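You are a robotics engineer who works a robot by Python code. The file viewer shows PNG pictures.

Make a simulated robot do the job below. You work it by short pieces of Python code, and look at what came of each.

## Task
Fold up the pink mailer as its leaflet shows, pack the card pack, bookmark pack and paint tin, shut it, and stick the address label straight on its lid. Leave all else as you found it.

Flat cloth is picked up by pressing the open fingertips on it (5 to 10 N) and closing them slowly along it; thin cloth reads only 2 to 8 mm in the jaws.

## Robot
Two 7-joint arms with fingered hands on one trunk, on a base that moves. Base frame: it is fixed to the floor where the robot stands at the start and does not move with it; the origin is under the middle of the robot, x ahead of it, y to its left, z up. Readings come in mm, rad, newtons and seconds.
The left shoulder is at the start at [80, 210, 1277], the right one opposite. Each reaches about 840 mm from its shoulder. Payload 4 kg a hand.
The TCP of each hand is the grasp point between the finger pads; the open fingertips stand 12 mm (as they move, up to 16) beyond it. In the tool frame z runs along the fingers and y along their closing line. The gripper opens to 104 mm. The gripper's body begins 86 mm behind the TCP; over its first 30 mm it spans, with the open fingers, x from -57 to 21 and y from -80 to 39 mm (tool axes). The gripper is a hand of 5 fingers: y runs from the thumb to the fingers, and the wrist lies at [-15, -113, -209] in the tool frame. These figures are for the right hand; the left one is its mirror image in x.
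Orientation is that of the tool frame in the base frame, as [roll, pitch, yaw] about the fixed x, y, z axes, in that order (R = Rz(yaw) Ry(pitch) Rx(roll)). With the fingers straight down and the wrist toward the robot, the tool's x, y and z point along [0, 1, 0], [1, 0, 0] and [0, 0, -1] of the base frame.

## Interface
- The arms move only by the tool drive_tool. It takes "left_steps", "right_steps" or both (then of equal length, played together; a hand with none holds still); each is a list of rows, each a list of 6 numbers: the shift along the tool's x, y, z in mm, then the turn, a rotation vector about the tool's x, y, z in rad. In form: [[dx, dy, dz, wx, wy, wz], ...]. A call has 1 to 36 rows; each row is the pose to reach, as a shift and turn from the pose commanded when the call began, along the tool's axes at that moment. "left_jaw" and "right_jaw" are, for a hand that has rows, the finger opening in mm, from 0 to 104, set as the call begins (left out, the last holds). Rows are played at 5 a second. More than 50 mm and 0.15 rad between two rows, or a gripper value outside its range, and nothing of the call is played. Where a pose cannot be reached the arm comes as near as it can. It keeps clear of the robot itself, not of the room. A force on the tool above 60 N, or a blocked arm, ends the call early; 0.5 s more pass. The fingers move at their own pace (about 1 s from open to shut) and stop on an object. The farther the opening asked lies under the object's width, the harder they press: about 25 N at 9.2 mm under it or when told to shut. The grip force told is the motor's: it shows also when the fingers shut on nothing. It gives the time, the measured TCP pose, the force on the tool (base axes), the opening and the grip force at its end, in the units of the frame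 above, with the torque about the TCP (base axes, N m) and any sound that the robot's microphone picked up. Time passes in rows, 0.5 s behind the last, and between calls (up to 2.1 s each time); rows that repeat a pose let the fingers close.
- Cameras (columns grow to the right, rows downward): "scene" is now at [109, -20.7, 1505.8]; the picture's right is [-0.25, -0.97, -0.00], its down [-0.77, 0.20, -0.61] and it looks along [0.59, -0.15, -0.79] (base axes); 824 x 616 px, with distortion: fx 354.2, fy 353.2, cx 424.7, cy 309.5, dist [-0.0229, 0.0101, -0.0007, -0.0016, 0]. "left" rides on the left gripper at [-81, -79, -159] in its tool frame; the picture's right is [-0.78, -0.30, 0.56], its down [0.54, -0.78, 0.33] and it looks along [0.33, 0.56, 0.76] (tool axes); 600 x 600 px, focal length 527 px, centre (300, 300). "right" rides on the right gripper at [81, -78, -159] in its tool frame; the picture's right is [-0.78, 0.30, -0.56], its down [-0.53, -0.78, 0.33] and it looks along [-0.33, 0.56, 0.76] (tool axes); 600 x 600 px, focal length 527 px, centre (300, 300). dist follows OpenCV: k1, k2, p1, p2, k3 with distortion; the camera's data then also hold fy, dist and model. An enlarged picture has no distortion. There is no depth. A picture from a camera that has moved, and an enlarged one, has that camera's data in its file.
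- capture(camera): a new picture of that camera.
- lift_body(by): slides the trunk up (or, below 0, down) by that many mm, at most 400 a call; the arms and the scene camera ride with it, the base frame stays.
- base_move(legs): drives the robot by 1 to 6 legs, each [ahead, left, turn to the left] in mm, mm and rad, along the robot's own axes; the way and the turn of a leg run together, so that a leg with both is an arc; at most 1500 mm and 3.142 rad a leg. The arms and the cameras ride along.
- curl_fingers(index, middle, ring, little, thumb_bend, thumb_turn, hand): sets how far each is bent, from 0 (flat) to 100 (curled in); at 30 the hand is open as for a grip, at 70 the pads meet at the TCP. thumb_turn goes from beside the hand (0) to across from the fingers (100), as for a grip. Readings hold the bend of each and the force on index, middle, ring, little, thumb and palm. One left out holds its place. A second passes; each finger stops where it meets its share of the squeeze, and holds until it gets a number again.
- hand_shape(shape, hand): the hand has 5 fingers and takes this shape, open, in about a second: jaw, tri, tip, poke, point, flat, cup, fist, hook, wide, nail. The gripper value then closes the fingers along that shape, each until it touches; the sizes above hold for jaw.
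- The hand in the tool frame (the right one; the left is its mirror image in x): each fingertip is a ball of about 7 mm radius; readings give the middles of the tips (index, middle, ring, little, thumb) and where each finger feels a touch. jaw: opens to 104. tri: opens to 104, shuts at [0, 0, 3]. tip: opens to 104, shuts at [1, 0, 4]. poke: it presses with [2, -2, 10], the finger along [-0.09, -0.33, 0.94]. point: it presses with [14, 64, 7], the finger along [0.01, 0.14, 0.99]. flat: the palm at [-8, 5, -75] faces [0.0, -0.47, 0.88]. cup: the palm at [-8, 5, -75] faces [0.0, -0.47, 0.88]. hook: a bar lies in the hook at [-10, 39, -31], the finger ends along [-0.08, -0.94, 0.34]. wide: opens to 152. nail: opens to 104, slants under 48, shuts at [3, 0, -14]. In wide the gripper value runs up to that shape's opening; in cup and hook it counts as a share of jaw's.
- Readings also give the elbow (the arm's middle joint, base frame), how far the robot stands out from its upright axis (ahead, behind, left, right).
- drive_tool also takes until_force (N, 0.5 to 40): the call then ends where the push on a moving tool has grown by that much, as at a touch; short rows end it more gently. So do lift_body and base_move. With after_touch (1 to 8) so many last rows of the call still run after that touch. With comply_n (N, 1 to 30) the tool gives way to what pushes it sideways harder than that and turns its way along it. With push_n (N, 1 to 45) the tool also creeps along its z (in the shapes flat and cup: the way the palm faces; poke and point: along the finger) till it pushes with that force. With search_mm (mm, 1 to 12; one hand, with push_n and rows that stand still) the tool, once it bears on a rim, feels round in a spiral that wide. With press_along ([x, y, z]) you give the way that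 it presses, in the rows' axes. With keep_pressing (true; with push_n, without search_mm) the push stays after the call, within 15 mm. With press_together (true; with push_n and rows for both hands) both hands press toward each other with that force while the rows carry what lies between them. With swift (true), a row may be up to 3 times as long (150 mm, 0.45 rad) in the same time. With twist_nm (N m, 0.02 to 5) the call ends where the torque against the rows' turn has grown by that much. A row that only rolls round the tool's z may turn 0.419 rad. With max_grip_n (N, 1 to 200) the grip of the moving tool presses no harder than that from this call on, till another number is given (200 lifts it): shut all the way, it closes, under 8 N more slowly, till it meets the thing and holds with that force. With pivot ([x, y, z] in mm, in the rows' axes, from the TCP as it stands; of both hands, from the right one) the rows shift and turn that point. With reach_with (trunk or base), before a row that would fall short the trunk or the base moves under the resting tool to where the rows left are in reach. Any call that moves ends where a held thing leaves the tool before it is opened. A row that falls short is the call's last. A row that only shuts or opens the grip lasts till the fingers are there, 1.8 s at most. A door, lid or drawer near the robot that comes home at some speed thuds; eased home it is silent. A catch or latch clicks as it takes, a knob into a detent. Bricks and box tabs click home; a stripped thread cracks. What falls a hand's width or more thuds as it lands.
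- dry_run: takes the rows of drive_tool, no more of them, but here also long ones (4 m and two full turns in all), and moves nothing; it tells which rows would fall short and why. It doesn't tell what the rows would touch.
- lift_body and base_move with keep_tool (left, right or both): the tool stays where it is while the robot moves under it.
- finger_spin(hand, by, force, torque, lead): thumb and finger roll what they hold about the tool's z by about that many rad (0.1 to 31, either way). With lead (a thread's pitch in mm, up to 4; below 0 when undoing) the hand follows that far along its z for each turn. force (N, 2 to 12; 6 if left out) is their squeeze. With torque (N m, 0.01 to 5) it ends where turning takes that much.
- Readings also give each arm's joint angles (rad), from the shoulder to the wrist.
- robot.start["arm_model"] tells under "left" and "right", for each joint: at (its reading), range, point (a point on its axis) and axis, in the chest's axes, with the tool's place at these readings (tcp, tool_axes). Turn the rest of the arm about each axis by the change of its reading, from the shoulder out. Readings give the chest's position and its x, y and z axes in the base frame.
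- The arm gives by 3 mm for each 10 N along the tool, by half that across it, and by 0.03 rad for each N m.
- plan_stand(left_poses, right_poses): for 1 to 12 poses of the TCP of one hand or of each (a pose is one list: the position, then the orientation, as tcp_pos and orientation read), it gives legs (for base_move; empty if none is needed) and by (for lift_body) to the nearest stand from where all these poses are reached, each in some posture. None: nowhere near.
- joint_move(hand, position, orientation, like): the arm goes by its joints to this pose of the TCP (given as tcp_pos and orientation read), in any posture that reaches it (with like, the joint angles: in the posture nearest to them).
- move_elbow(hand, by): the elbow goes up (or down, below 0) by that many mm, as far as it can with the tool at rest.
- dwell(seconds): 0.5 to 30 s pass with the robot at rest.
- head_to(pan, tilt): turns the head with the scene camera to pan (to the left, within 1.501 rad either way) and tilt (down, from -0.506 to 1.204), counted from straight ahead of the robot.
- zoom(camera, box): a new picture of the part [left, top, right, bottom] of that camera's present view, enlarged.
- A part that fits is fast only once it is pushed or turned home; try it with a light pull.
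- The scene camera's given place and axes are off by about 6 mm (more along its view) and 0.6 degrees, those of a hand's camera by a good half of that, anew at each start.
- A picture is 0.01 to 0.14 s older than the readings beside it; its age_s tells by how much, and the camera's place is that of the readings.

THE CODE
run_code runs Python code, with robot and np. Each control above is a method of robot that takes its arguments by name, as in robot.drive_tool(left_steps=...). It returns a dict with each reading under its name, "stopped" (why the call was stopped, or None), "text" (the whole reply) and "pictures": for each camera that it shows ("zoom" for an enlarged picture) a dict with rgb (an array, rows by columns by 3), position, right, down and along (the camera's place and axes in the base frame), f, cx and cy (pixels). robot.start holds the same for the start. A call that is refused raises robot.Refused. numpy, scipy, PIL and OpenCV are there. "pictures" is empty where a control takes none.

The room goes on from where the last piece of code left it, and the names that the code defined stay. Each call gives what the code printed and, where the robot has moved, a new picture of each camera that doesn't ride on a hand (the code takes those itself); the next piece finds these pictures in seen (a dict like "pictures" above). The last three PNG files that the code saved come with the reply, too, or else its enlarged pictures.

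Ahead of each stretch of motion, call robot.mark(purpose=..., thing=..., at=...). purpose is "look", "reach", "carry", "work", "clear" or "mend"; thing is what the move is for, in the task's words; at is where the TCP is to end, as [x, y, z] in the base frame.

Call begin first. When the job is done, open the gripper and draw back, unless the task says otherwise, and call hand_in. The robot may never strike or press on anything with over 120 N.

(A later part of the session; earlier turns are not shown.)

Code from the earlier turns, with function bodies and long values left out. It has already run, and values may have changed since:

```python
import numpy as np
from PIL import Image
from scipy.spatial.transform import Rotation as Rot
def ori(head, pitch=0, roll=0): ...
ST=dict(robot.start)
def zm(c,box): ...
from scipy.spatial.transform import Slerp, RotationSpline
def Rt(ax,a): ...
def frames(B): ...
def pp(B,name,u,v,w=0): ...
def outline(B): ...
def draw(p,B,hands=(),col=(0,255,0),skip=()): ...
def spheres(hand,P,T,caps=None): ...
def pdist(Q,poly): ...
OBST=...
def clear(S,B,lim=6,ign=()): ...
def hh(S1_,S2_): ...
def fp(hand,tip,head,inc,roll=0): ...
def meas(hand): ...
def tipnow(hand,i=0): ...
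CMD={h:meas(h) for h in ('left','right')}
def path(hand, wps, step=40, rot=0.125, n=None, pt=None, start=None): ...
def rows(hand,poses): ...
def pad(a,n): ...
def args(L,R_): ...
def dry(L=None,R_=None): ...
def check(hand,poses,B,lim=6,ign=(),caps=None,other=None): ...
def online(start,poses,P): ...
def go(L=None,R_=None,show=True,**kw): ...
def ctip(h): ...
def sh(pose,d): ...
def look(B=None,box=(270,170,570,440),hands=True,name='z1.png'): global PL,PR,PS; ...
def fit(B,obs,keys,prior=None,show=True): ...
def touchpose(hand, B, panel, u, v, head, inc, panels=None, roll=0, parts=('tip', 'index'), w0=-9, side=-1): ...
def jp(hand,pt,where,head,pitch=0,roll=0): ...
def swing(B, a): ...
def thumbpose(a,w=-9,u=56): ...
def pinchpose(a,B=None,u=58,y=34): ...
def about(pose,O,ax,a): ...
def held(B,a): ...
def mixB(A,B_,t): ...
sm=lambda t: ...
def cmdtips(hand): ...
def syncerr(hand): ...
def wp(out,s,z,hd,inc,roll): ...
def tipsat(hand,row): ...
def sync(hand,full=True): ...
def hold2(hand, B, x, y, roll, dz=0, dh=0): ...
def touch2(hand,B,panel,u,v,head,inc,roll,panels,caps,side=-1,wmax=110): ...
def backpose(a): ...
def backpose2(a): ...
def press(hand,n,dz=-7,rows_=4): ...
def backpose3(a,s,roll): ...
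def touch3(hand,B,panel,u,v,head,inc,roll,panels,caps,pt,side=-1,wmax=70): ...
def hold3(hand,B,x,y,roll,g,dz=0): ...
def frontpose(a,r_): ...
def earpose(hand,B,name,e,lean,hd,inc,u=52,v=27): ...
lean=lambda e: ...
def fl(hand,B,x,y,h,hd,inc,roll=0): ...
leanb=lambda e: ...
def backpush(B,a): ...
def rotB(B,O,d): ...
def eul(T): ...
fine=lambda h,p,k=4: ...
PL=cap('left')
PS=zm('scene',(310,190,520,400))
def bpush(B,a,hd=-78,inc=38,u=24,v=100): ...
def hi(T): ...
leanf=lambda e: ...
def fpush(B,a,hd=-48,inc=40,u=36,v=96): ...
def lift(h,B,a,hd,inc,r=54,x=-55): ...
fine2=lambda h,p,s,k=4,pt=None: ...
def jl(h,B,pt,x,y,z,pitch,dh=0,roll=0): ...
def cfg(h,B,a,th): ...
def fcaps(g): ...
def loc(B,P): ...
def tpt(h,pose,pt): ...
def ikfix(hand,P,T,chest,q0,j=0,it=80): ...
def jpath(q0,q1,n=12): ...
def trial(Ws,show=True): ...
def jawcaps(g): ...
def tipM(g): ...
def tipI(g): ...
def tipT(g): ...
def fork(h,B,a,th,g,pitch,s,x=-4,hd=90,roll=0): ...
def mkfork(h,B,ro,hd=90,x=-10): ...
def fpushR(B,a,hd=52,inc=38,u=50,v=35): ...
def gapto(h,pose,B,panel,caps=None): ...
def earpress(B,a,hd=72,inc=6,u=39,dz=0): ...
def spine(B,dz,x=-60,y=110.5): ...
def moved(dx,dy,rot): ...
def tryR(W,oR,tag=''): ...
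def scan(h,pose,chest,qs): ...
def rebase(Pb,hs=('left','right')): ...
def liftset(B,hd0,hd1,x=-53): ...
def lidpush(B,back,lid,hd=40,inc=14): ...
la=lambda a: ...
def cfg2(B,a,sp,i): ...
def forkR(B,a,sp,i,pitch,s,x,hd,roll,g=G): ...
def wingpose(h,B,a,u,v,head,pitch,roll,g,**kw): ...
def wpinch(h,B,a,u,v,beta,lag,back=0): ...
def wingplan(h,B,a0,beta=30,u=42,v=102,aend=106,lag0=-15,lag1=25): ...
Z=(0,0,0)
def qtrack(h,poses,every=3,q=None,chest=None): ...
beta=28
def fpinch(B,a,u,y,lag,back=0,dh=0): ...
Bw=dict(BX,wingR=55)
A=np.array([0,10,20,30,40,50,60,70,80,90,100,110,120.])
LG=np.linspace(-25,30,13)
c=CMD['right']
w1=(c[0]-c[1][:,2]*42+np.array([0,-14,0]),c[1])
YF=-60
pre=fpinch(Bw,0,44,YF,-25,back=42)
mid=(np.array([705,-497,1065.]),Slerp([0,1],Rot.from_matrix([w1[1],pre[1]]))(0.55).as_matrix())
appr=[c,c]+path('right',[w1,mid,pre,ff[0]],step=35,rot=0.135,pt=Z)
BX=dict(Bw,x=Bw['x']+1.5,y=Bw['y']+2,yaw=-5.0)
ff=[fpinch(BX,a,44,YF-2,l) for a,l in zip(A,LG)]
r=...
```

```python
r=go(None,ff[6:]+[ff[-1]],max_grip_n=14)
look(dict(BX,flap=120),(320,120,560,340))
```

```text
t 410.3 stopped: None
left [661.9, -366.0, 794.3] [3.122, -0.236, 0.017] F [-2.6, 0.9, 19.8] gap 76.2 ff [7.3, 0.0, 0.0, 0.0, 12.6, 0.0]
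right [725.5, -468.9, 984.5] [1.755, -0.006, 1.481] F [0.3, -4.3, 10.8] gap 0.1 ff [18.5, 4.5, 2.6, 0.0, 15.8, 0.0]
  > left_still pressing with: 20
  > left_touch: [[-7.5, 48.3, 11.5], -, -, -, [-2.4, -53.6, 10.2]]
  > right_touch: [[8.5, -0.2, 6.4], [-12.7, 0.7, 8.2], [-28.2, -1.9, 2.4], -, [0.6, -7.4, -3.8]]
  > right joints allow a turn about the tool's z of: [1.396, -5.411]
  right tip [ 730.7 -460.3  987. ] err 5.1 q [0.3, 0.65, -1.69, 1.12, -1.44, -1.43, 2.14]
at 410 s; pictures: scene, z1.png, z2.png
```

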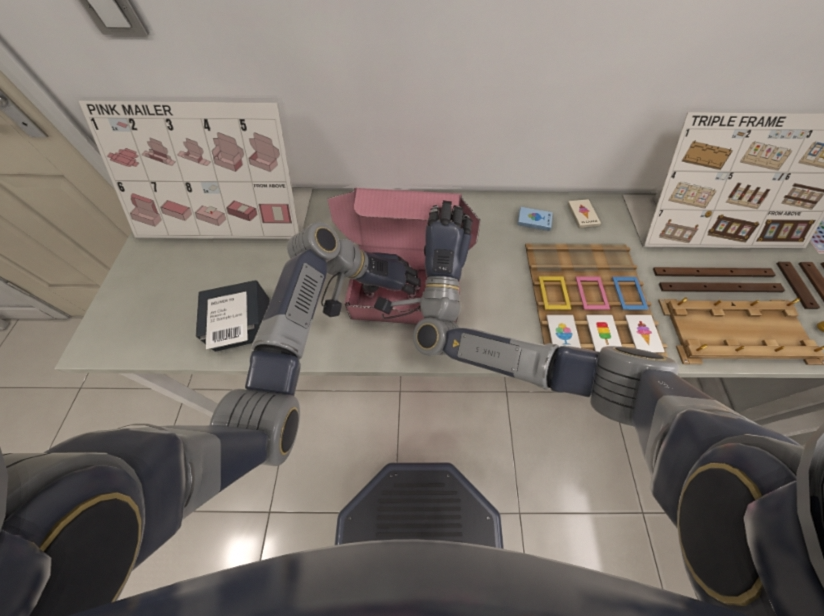

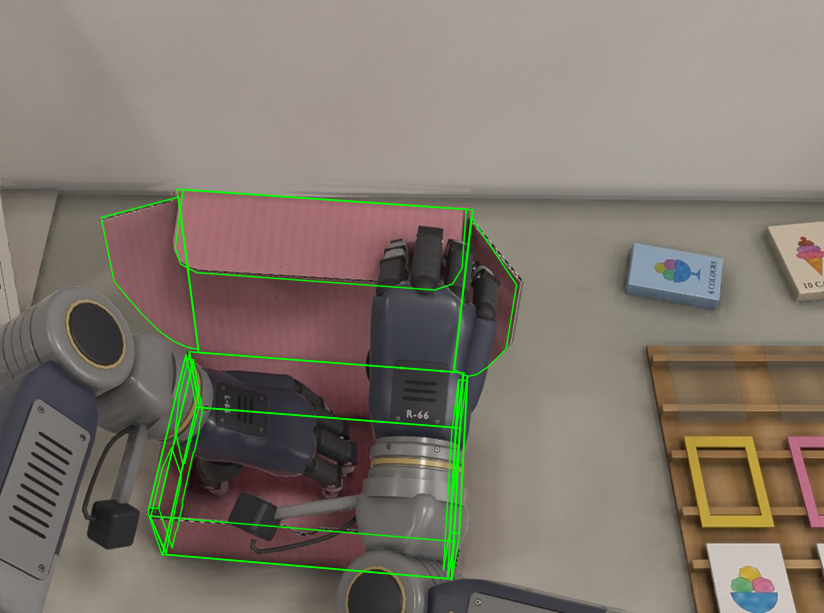

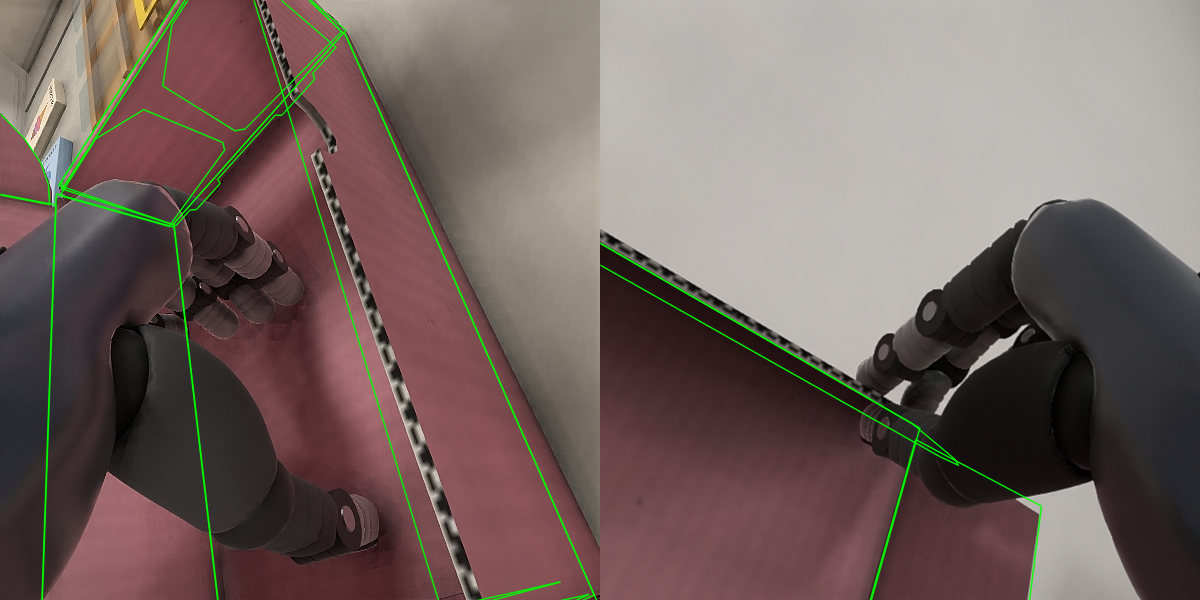

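```python
OBST['leafL']=((835,-135,781),(1015,400,1150))
BX=dict(BX,flap=58,y=BX['y']-0.5,yaw=-5.2)
Bf=dict(BX,flap=113)
c=CMD['right']; cl=CMD['left']
hR=hold3('right',BX,-10,10,13,76,dz=4)
w1=(c[0]-c[1][:,2]*45+np.array([0,-4,8]),c[1])
above=sh(hR,(-4,-6,75))
mid=(np.array([650,-462,960.]),Slerp([0,1],Rot.from_matrix([w1[1],hR[1]]))(0.6).as_matrix())
RR=[c,c]+path('right',[w1,mid,above,hR],step=30,rot=0.125,pt=Z)
foldL,AL=wingplan('left',BX,1.5,beta,aend=106)
preL=wpinch('left',BX,1.5,42,102,beta,-15,back=45)
upL=sh(meas('left'),(-3,4,85)); upL=(upL[0],cl[1])
midL=(np.array([690,-245,925.]),Slerp([0,1],Rot.from_matrix([cl[1],preL[1]]))(0.45).as_matrix())
LL=[cl]*3+path('left',[upL,midL,preL,foldL[0]],step=35,rot=0.135,pt=Z)
print(len(RR),len(LL))
n=max(len(RR),len(LL)); RR=pad(RR,n); LL=pad(LL,n)
check('right',RR[4:],BX,lim=12,caps=jawcaps(76),other=[p+(jawcaps(60),) for p in LL[4:]])
check('left',LL[4:],BX,lim=12,caps=jawcaps(60))
check('left',foldL,[dict(BX,wingL=a) for a in AL],lim=12,caps=jawcaps(3),other=hR+(jawcaps(76),))
dry(LL,RR); qtrack('right',RR,6); qtrack('left',LL+foldL[1:],5)
```

```text
21 23
right 19 rows; near: {('tip', 'floor'): (3.7, 16), ('ttip', 'floor'): (2.8, 16), ('tip', 'table'): (5.7, 16), ('ttip', 'table'): (4.8, 16)} ('other hand', (60, 'ttip', 'fing', 0))
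left 19 rows; near: {('fing', 'wingL'): (5.5, 12), ('tip', 'wingL'): (1.8, 13)} 
left 13 rows; near: {('tip', 'wingL'): (-4.5, 0), ('fing', 'wingL'): (9.2, 0), ('lit', 'wingL'): (8.9, 0), ('ttip', 'wingL'): (0.4, 12), ('thumb', 'wingL'): (4.6, 12)} ('other hand', (97, 'wrist', 'wrist', 12))
every row is in reach
left fingertips at the last pose, as now bent (base frame): [[825.0, -258.0, 941.0], [822.0, -251.0, 928.0], [817.0, -240.0, 916.0], [814.0, -220.0, 910.0], [735.0, -273.0, 954.0]]
right fingertips at the last pose, as now bent (base frame): [[654.0, -432.0, 791.0], [673.0, -433.0, 798.0], [689.0, -436.0, 803.0], [701.0, -438.0, 818.0], [660.0, -446.0, 794.0]]
0 [ 0.3  0.6 -1.6  1.1 -1.5 -1.3  2.1] e 0 0.00 m 0.66 elbow [ 356. -709. 1008.] wrist [ 499. -463.  910.]
6 [ 1.   0.5 -2.   1.6 -1.5 -0.8  1.8] e 0 0.00 m 0.57 elbow [ 267. -784. 1001.] wrist [ 433. -534.  980.]
12 [ 0.9  1.1 -2.   1.8 -0.2 -0.3  1. ] e 0 0.00 m 0.59 elbow [ 368. -863. 1141.] wrist [ 493. -598. 1072.]
18 [ 0.2  1.6 -2.4  1.2 -0.1  0.3  1.4] e 0 0.00 m 0.14 elbow [ 490. -722. 1282.] wrist [ 616. -556. 1064.]
22 [ 0.3  1.3 -2.1  1.1 -0.8  0.3  1.8] e 0 0.00 m 0.42 elbow [ 474. -744. 1181.] wrist [ 619. -551. 1001.]
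0 [ 0.   0.5 -0.2  1.   0.8 -1.3 -1.6] e 0 0.00 m 0.72 elbow [ 329. -214.  985.] wrist [ 628. -247.  993.]
5 [ 0.2  0.6 -0.4  1.3  0.8 -1.5 -1.4] e 0 0.00 m 0.54 elbow [ 345. -186.  995.] wrist [ 627. -239. 1086.]
10 [ 0.5  0.7 -0.5  1.1  1.1 -1.4 -1. ] e 0 0.00 m 0.56 elbow [ 347. -125. 1012.] wrist [ 638. -106. 1086.]
15 [ 0.7  0.8 -0.6  1.   1.3 -1.3 -0.4] e 0 0.00 m 0.72 elbow [ 351.  -95. 1029.] wrist [ 644.  -53. 1085.]
20 [ 0.6  0.8 -0.6  1.   1.3 -1.1  0.2] e 0 0.00 m 0.90 elbow [ 358.  -94. 1035.] wrist [ 651.  -55. 1092.]
25 [ 0.6  0.5 -0.7  1.4  0.7 -0.9  0.9] e 0 0.00 m 1.12 elbow [ 306. -129.  991.] wrist [ 593. -149. 1079.]
30 [ 0.3  0.3 -0.6  1.6 -0.2 -1.   1.7] e 0 0.00 m 0.92 elbow [ 276. -183.  968.] wrist [ 537. -270. 1088.]
34 [-0.1  0.4 -0.4  1.5 -0.7 -1.3  2.2] e 0 0.00 m 0.66 elbow [ 307. -226.  976.] wrist [ 542. -379. 1085.]
at 410 s; pictures: scene
```

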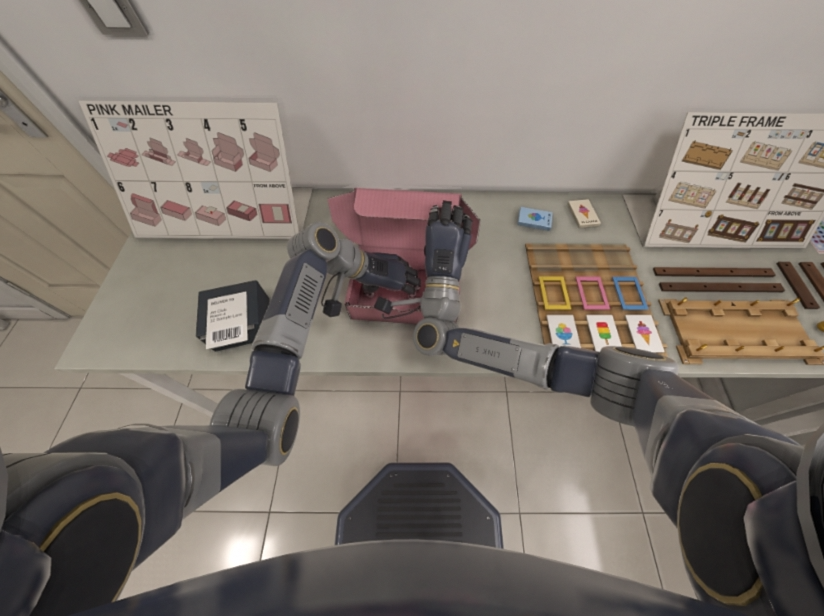

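```python
m1=(np.array([655,-470,985.]),ori(8,-28,0))
m2=(np.array([650,-455,925.]),ori(45,-4,-6))
RR=[c,c]+path('right',[w1,m1,m2,above,hR],step=30,rot=0.135,pt=Z)
midL=(np.array([690,-222,925.]),Slerp([0,1],Rot.from_matrix([cl[1],preL[1]]))(0.45).as_matrix())
preL=wpinch('left',BX,1.5,42,102,beta,-15,back=48)
LL=[cl]*3+path('left',[upL,midL,preL,foldL[0]],step=35,rot=0.135,pt=Z)
print(len(RR),len(LL))
n=max(len(RR),len(LL)); RR=pad(RR,n); LL=pad(LL,n)
check('right',RR[4:],BX,lim=12,caps=jawcaps(76),other=[p+(jawcaps(50),) for p in LL[4:]])
check('left',LL[4:],BX,lim=12,caps=jawcaps(50))
dry(LL,RR); qtrack('right',RR,3)
```

```text
24 23
right 20 rows; near: {('tip', 'floor'): (3.7, 19), ('ttip', 'floor'): (2.8, 19), ('tip', 'table'): (5.7, 19), ('ttip', 'table'): (4.8, 19)} ('other hand', (58, 'ttip', 'fing', 1))
left 20 rows; near: {('tip', 'wingL'): (10.5, 13)} 
every row is in reach
left fingertips at the last pose, as now bent (base frame): [[825.0, -258.0, 941.0], [822.0, -251.0, 928.0], [817.0, -240.0, 916.0], [814.0, -220.0, 910.0], [735.0, -273.0, 954.0]]
right fingertips at the last pose, as now bent (base frame): [[654.0, -432.0, 791.0], [673.0, -433.0, 798.0], [689.0, -436.0, 803.0], [701.0, -438.0, 818.0], [660.0, -446.0, 794.0]]
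0 [ 0.3  0.6 -1.6  1.1 -1.5 -1.3  2.1] e 0 0.00 m 0.66 elbow [ 356. -709. 1008.] wrist [ 499. -463.  910.]
3 [ 0.6  0.4 -1.6  1.4 -1.7 -1.2  2. ] e 0 0.00 m 0.84 elbow [ 284. -715.  978.] wrist [ 448. -467.  939.]
6 [ 0.9  0.1 -1.7  1.7 -1.3 -0.7  1.3] e 0 0.00 m 0.83 elbow [ 214. -691.  961.] wrist [ 428. -489. 1027.]
9 [ 0.6  0.3 -1.3  1.9 -0.4 -1.   0.7] e 0 0.00 m 0.69 elbow [ 271. -709.  973.] wrist [ 453. -510. 1106.]
12 [ 0.6  0.5 -1.2  1.8  0.1 -1.1  0.3] e 0 0.00 m 0.75 elbow [ 314. -737.  996.] wrist [ 495. -537. 1129.]
15 [ 0.5  0.7 -1.2  1.6  0.6 -1.1  0. ] e 0 0.00 m 0.89 elbow [ 363. -755. 1031.] wrist [ 552. -541. 1126.]
18 [ 0.5  0.8 -1.2  1.5  0.9 -1.  -0.5] e 0 0.00 m 0.99 elbow [ 375. -763. 1044.] wrist [ 584. -554. 1102.]
21 [ 0.5  0.8 -1.2  1.2  1.2 -1.  -1. ] e 0 0.00 m 1.01 elbow [ 387. -751. 1048.] wrist [ 616. -556. 1065.]
23 [ 0.4  0.7 -1.2  1.1  1.2 -0.9 -1.2] e 0 0.00 m 1.02 elbow [ 378. -729. 1030.] wrist [ 619. -551. 1001.]
at 410 s; pictures: scene
```

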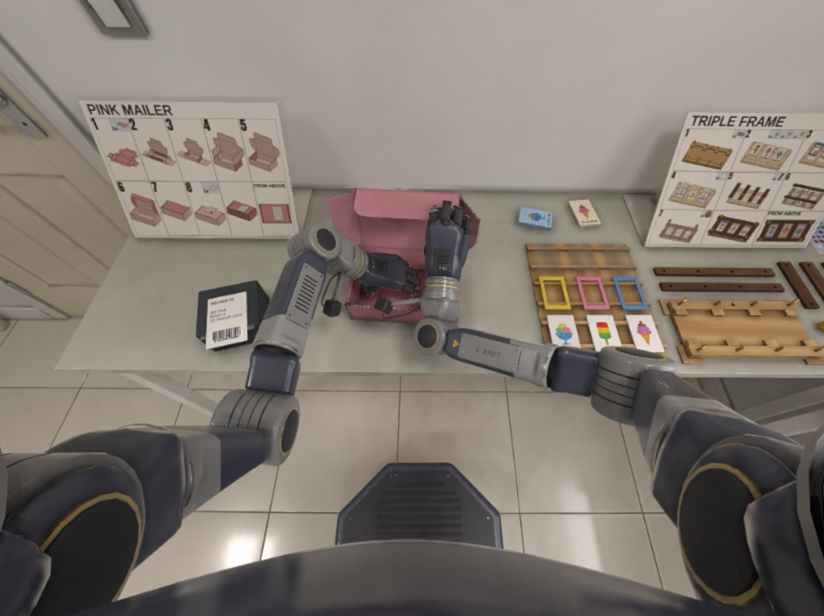

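```python
w1=(c[0]+np.array([-32,0,4]),ori(-3,-68,0))
m1=(np.array([668,-470,965.]),ori(8,-28,0))
m2=(np.array([655,-455,915.]),ori(45,-4,-6))
RR=[c,c]+path('right',[w1,m1,m2,above,hR],step=30,rot=0.135,pt=Z)
n=max(len(RR),len(LL)); RR=pad(RR,n); LL=pad(LL,n)
check('right',RR[4:],BX,lim=12,caps=jawcaps(76),other=[p+(jawcaps(50),) for p in LL[4:]])
robot.mark(purpose='reach',thing='left lid wing of the pink mailer',at=list(map(float,foldL[0][0])))
r=go(LL,RR,left_jaw=52,right_jaw=76,max_grip_n=200)
look(BX,(300,130,540,340))
```

```text
right 20 rows; near: {('tip', 'floor'): (3.7, 18), ('ttip', 'floor'): (2.8, 18), ('tip', 'table'): (5.7, 18), ('ttip', 'table'): (4.8, 18)} ('other hand', (54, 'ttip', 'fing', 1))
t 412.5 stopped: stopped in row 1 (left hand): the held thing left the tool; the commanded pose is now the measured one
left [665.3, -371.2, 796.4] [3.09, -0.233, 0.018] F [1.2, -1.3, 3.6] gap 49.8 ff [0.1, 0.0, 0.0, 0.0, 4.3, 0.0]
right [725.9, -468.3, 989.2] [1.737, -0.015, 1.486] F [0.9, -0.7, 1.7] gap 71.6 ff [0.0, 0.1, 0.1, 0.0, 0.1, 0.0]
  > left_touch: [-, -, -, -, [-2.3, -34.8, 11.5]]
  > left joints allow a turn about the tool's z of: [1.745, -1.92]
  > right joints allow a turn about the tool's z of: [1.396, -5.411]
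  > stopped in row 1 (left hand): the held thing left the tool; the commanded pose is now the measured one
  left tip [ 660.2 -405.   793.3] err 223.0 q [0.0, 0.49, -0.12, 1.06, 0.75, -1.3, -1.65]
  right tip [ 736.1 -465.  1037.6] err 205.2 q [0.31, 0.66, -1.7, 1.13, -1.45, -1.44, 2.15]
at 413 s; pictures: scene, z1.png, z2.png
```

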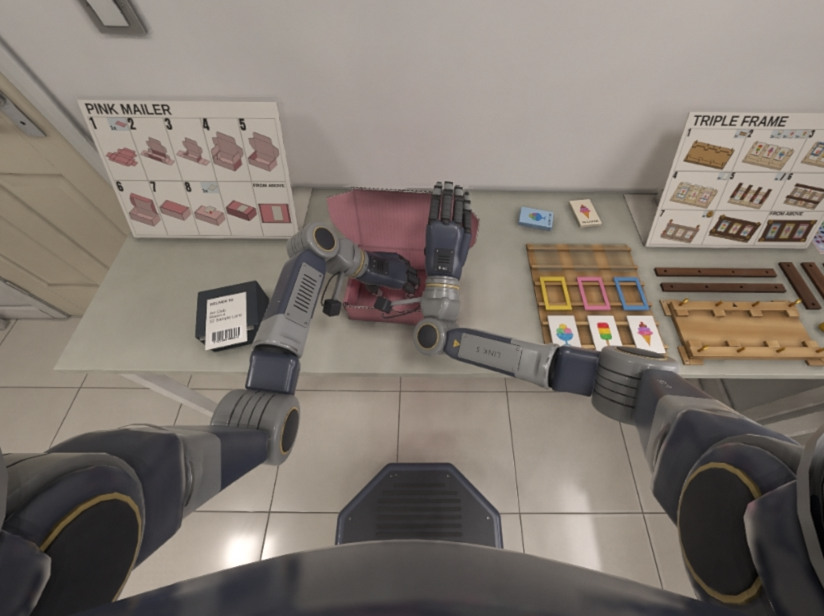

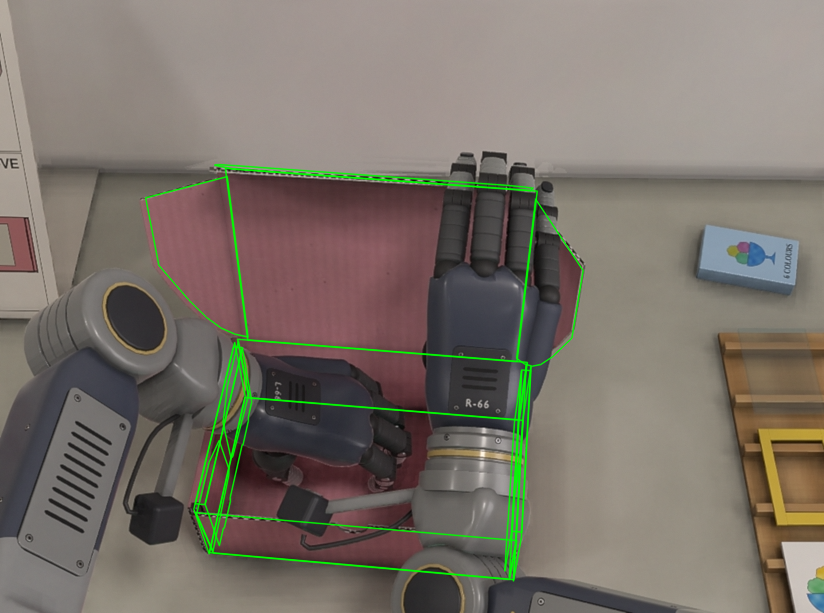

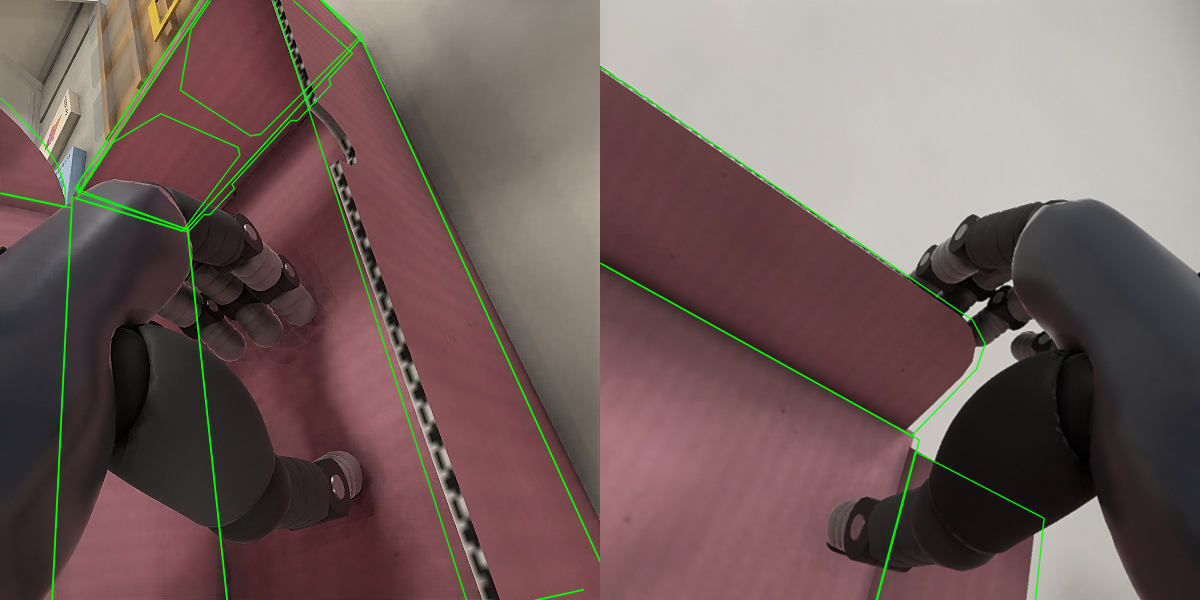

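```python
for h in ('left','right'):
    CMD[h]=meas(h); sync(h)
c=CMD['right']; cl=CMD['left']
w0=(c[0]+np.array([-8,0,13]),c[1])
w1=(c[0]+np.array([-36,0,14]),ori(-3,-68,0))
RR=path('right',[w0,w1,m1,m2,above,hR],step=30,rot=0.135,pt=Z)
LL=path('left',[upL,midL,preL,foldL[0]],step=35,rot=0.135,pt=Z)
n=max(len(RR),len(LL)); RR=pad(RR,n); LL=pad(LL,n)
check('right',RR,BX,lim=12,caps=jawcaps(76),other=[p+(jawcaps(50),) for p in LL])
check('left',LL,BX,lim=12,caps=jawcaps(52))
r=go(LL,RR,left_jaw=56,right_jaw=76)
look(BX,(300,130,540,340))
```

```text
sync left [-1.1  2.1 -2.4] 0.003
sync right [-1.3 -0.5  1.6] 0.002
right 21 rows; near: {('tip', 'flap'): (3.9, 0), ('tip', 'floor'): (3.7, 20), ('ttip', 'floor'): (2.8, 20), ('tip', 'table'): (5.7, 20), ('ttip', 'table'): (4.8, 20)} ('other hand', (38, 'cam', 'cam', 0))
left 21 rows; near: {('tip', 'wingL'): (9.8, 14)} 
t 417.9 stopped: None
left [777.9, -262.2, 955.3] [-2.78, 0.993, 2.075] F [-0.2, 0.3, -0.1] gap 55.9 ff [0.0, 0.0, 0.0, 0.1, 0.0, 0.0]
right [660.9, -439.0, 796.6] [3.116, 0.225, 3.051] F [-0.1, 0.2, 0.0] gap 75.7 ff [0.1, 0.0, 0.1, 0.0, 0.1, 0.0]
  > left joints allow a turn about the tool's z of: [1.047, -1.571]
  > right joints allow a turn about the tool's z of: [0.175, -1.396]
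  left tip [ 813.2 -261.7  951.5] err 3.7 q [0.07, 0.67, 0.36, 1.07, 0.71, -1.27, 0.18]
  right tip [ 659.7 -393.2  793.2] err 3.1 q [0.43, 1.08, -1.83, 1.1, 1.72, -0.53, -1.1]
at 418 s; pictures: scene, z1.png, z2.png
```

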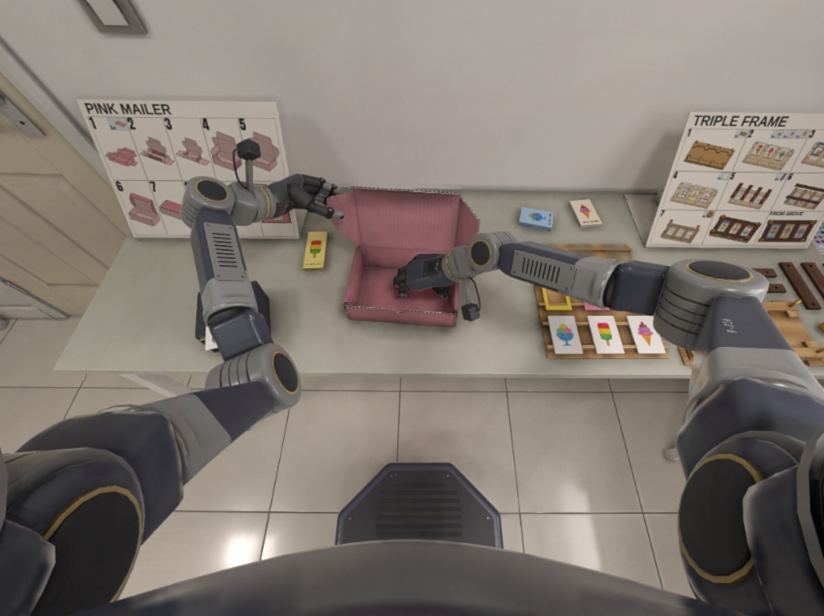

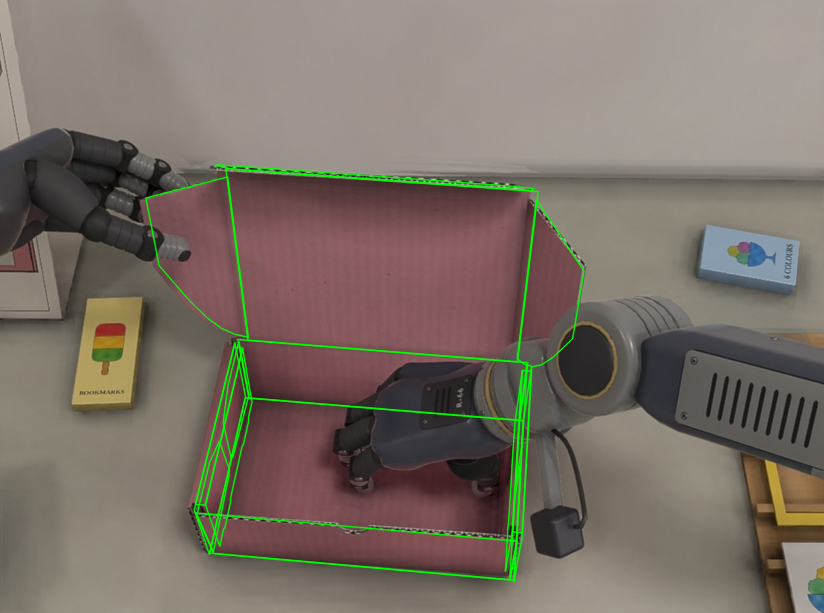

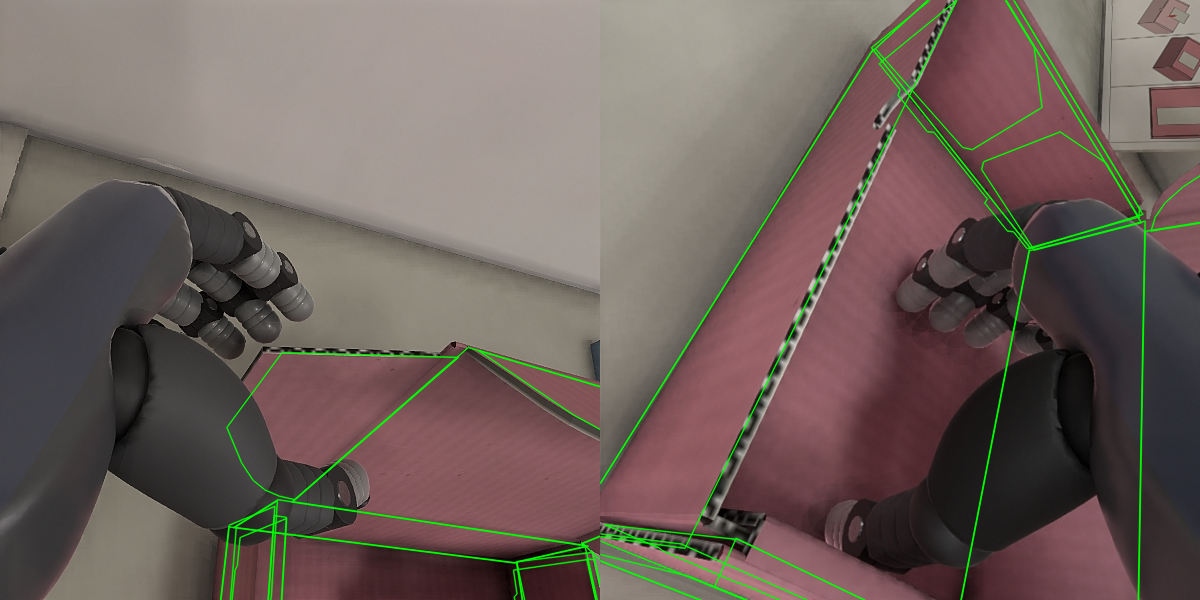

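```python
foldL,AL=wingplan('left',BX,1.5,beta,aend=104)
robot.mark(purpose='work',thing='left lid wing of the pink mailer',at=list(map(float,foldL[-1][0])))
r=press('right',20,dz=-8)
if not r['stopped']: r=go([foldL[0]]*3,None,left_jaw=0,max_grip_n=14)
if not r['stopped']: r=go(foldL[1:]+[foldL[-1]],None)
look(dict(BX,wingL=103),(300,130,540,340))
```

```text
t 419.2 stopped: None
left [776.8, -261.7, 954.8] [-2.783, 0.994, 2.073] F [0.5, -0.2, 0.0] gap 55.9 ff [0.0, 0.0, 0.0, 0.0, 0.1, 0.0]
right [660.9, -438.3, 794.2] [3.121, 0.229, 3.051] F [-3.9, 0.1, 20.7] gap 76.2 ff [7.2, 0.0, 0.0, 0.0, 14.4, 0.1]
  > left_mean force: [0.04, -0.12, -0.37]
  > right_mean force: [-3.96, -0.47, 23.4]
  > right_still pressing with: 20
  > right_touch: [[10.3, 49.3, 10.7], -, -, -, [3.2, -53.8, 9.9]]
  > right joints allow a turn about the tool's z of: [0.175, -1.396]
  right tip [ 659.5 -392.   789.9] err 5.6 q [0.41, 1.07, -1.82, 1.08, 1.71, -0.54, -1.1]
t 423.1 stopped: None
left [776.6, -260.8, 955.4] [-2.785, 0.995, 2.078] F [-0.6, -1.3, 2.1] gap 0.1 ff [10.0, 1.4, 1.0, 0.0, 12.9, 0.1]
right [660.9, -438.0, 794.5] [3.121, 0.227, 3.051] F [-3.8, 1.0, 19.7] gap 75.9 ff [6.0, 0.0, 0.1, 0.0, 14.1, 0.0]
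  > left_mean force: [0.07, -0.28, 0.24]
  > left_touch: [[-5.2, -2.5, 3.0], [11.5, -0.3, 2.0], [28.3, 2.9, -0.8], -, [-0.9, -5.2, 2.2]]
  > right_mean force: [-4.12, -0.24, 20.18]
  > right_still pressing with: 20
  > right_touch: [[9.1, 49.5, 10.8], -, -, -, [2.2, -54.5, 10.0]]
  > left joints allow a turn about the tool's z of: [1.047, -1.571]
  left tip [ 780.5 -266.9  957.5] err 4.7 q [0.07, 0.68, 0.37, 1.06, 0.7, -1.26, 0.18]
t 426.1 stopped: None
left [734.0, -308.1, 961.0] [-3.08, 0.886, 2.926] F [3.0, 7.4, -0.6] gap 0.1 ff [18.7, 0.1, 0.0, 0.0, 11.5, 0.1]
right [663.8, -439.0, 795.3] [3.114, 0.231, 3.041] F [0.2, -3.1, 19.5] gap 76.2 ff [9.7, 0.0, 0.1, 0.0, 10.4, 0.0]
  > left_touch: [[-6.8, 0.1, 4.8], -, -, -, [-1.3, -4.7, 0.8]]
  > right_still pressing with: 20
  > right_touch: [[6.9, 47.3, 11.2], -, -, -, [3.3, -57.1, 10.1]]
  > left joints allow a turn about the tool's z of: [1.047, -3.491]
  left tip [ 741.7 -306.   964.2] err 4.0 q [-0.64, 0.37, 0.28, 1.53, -0.85, -1.18, 2.0]
at 426 s; pictures: scene, z1.png, z2.png
```

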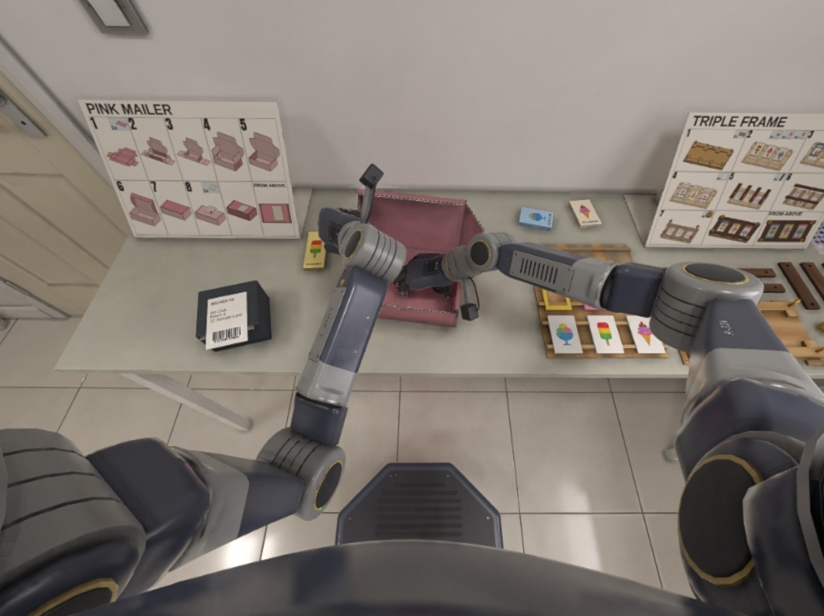

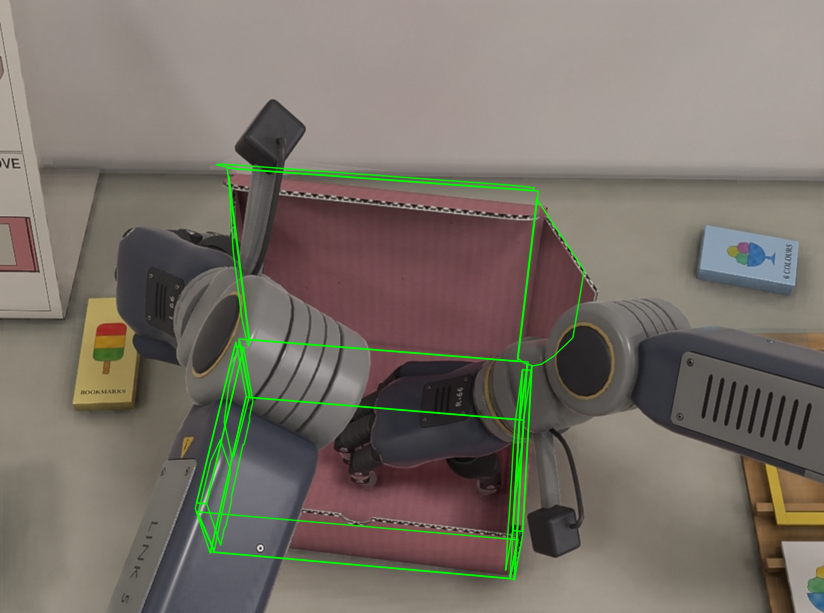

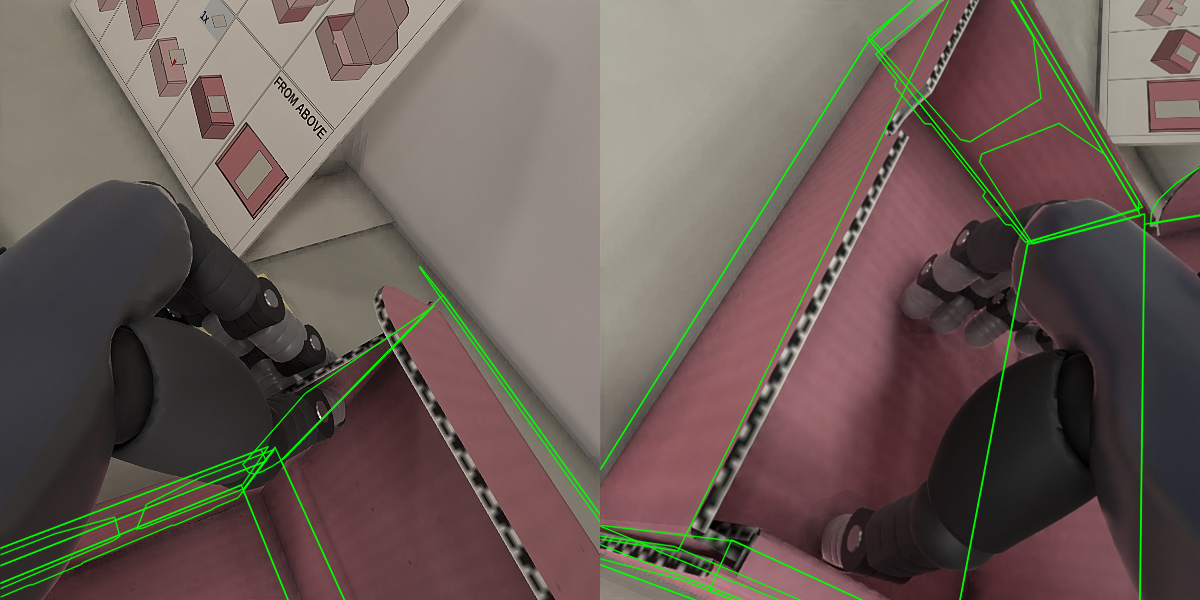

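```python
Image.fromarray(PS['rgb']).save('z1.png')
PS2=zm('scene',(340,170,500,250)); Image.fromarray(PS2['rgb']).save('z3.png')
Image.fromarray(PL['rgb'][200:560,200:600]).resize((1000,900)).save('z2.png')
```

```text
at 426 s; pictures: z1.png, z3.png, z2.png
```

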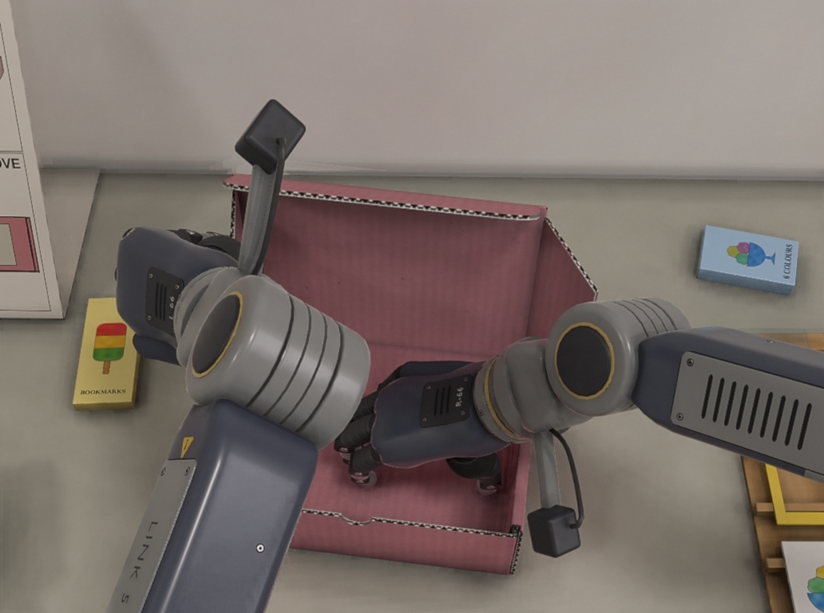

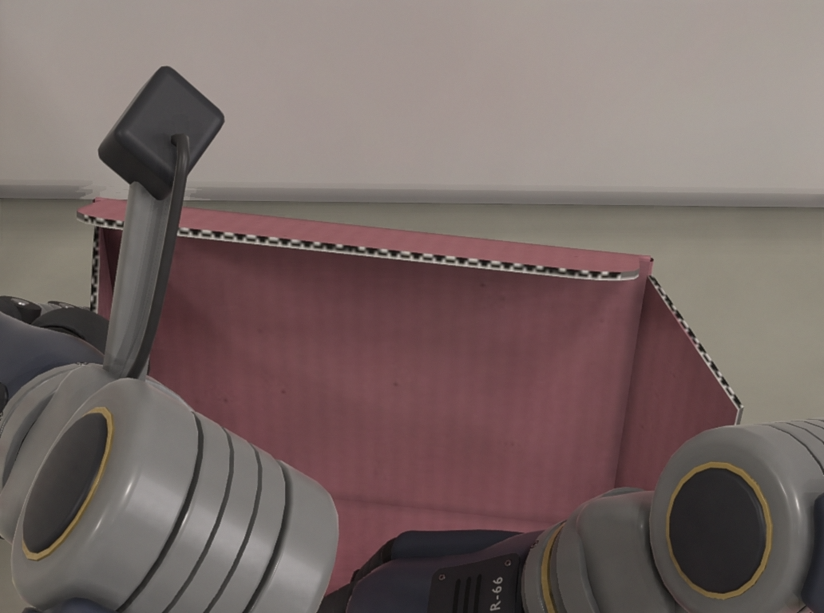

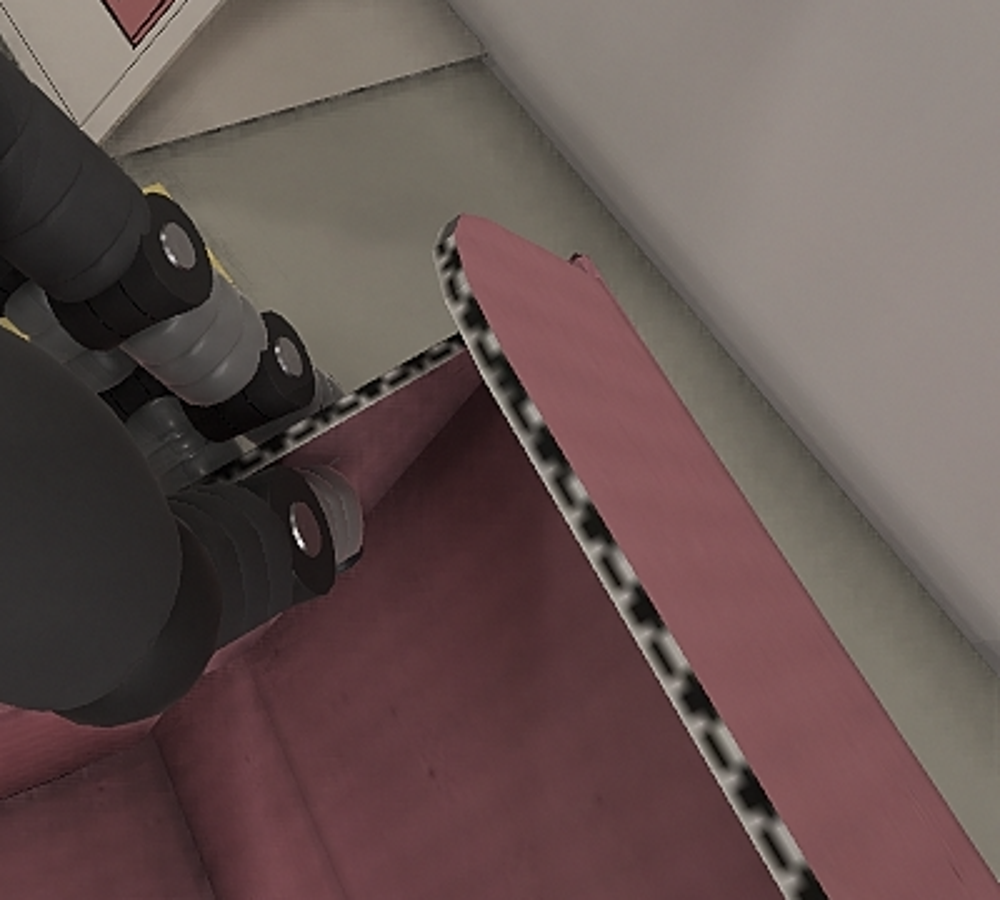

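```python
obs=[(PS,'front',68,113,511,535),(PS,'floor',-74,-116,512,573),(PS2,'lid',145,105,96,200),(PS2,'lid',145,-105,652,259),(PS2,'wingR',59.5,119,742,408),
(PS2,'flap',62.5,-83,600,274),(PL,'lid',145,105,200+580*.4,200+258*.4),(PL,'flap',62.5,83,200+450*.4,200+272*.4),(PS,'front',68,0,356,517)]
B1=fit(dict(BX,wingL=92),obs,['x','y','yaw','lid','flap','wingR','roll'],prior=dict(roll=2))
Image.fromarray(draw(PS,B1)).save('z1.png');Image.fromarray(np.hstack([draw(p,B1) for p in (PL,PR)])).save('z2.png')
```

```text
{'x': 675.2, 'y': -400.9, 'yaw': -6.3, 'lid': 2.4, 'flap': 56.1, 'wingR': 48.2, 'roll': 1.4} res [4.2 1.  2.5 0.3 0.2 2.2 0.1 5.9 0.6]
at 426 s; pictures: z1.png, z2.png
```

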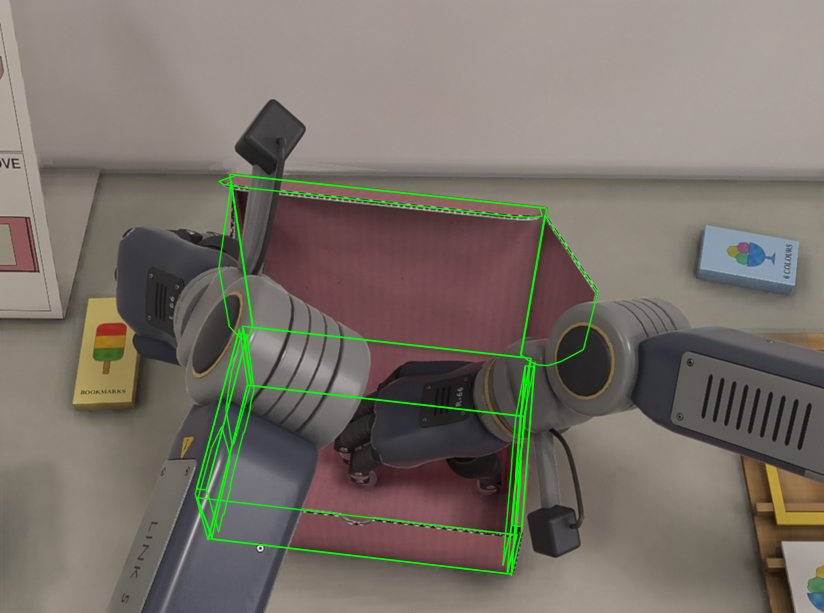

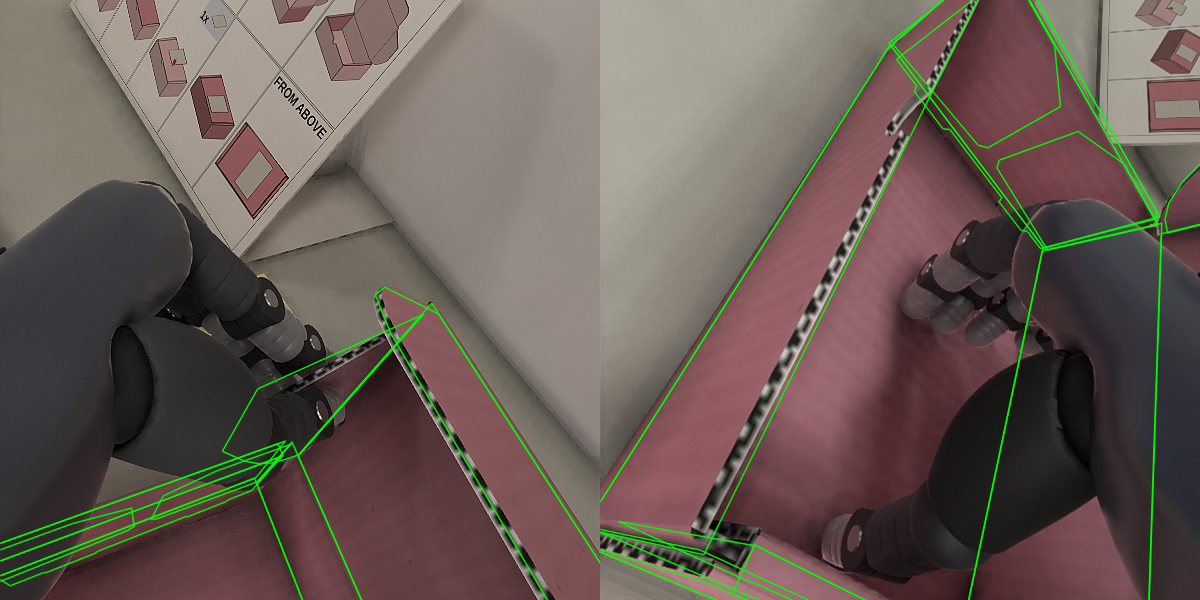

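```python
print(ST['stands out'],ST['robot x, y, heading'],ST['chest position'],ST['trunk travel left (down, up)'])
PA=zm('scene',(280,215,360,285)); PB=zm('scene',(505,180,615,250))
Image.fromarray(PA['rgb']).save('z1.png'); Image.fromarray(PB['rgb']).save('z2.png')
```

```text
[630.0, 270.0, 301.0, 401.0] [121.6, -434.4, 0.002] [126.6, -430.1, 1258.6] [-633.0, 207.0]
at 426 s; pictures: z1.png, z2.png
```

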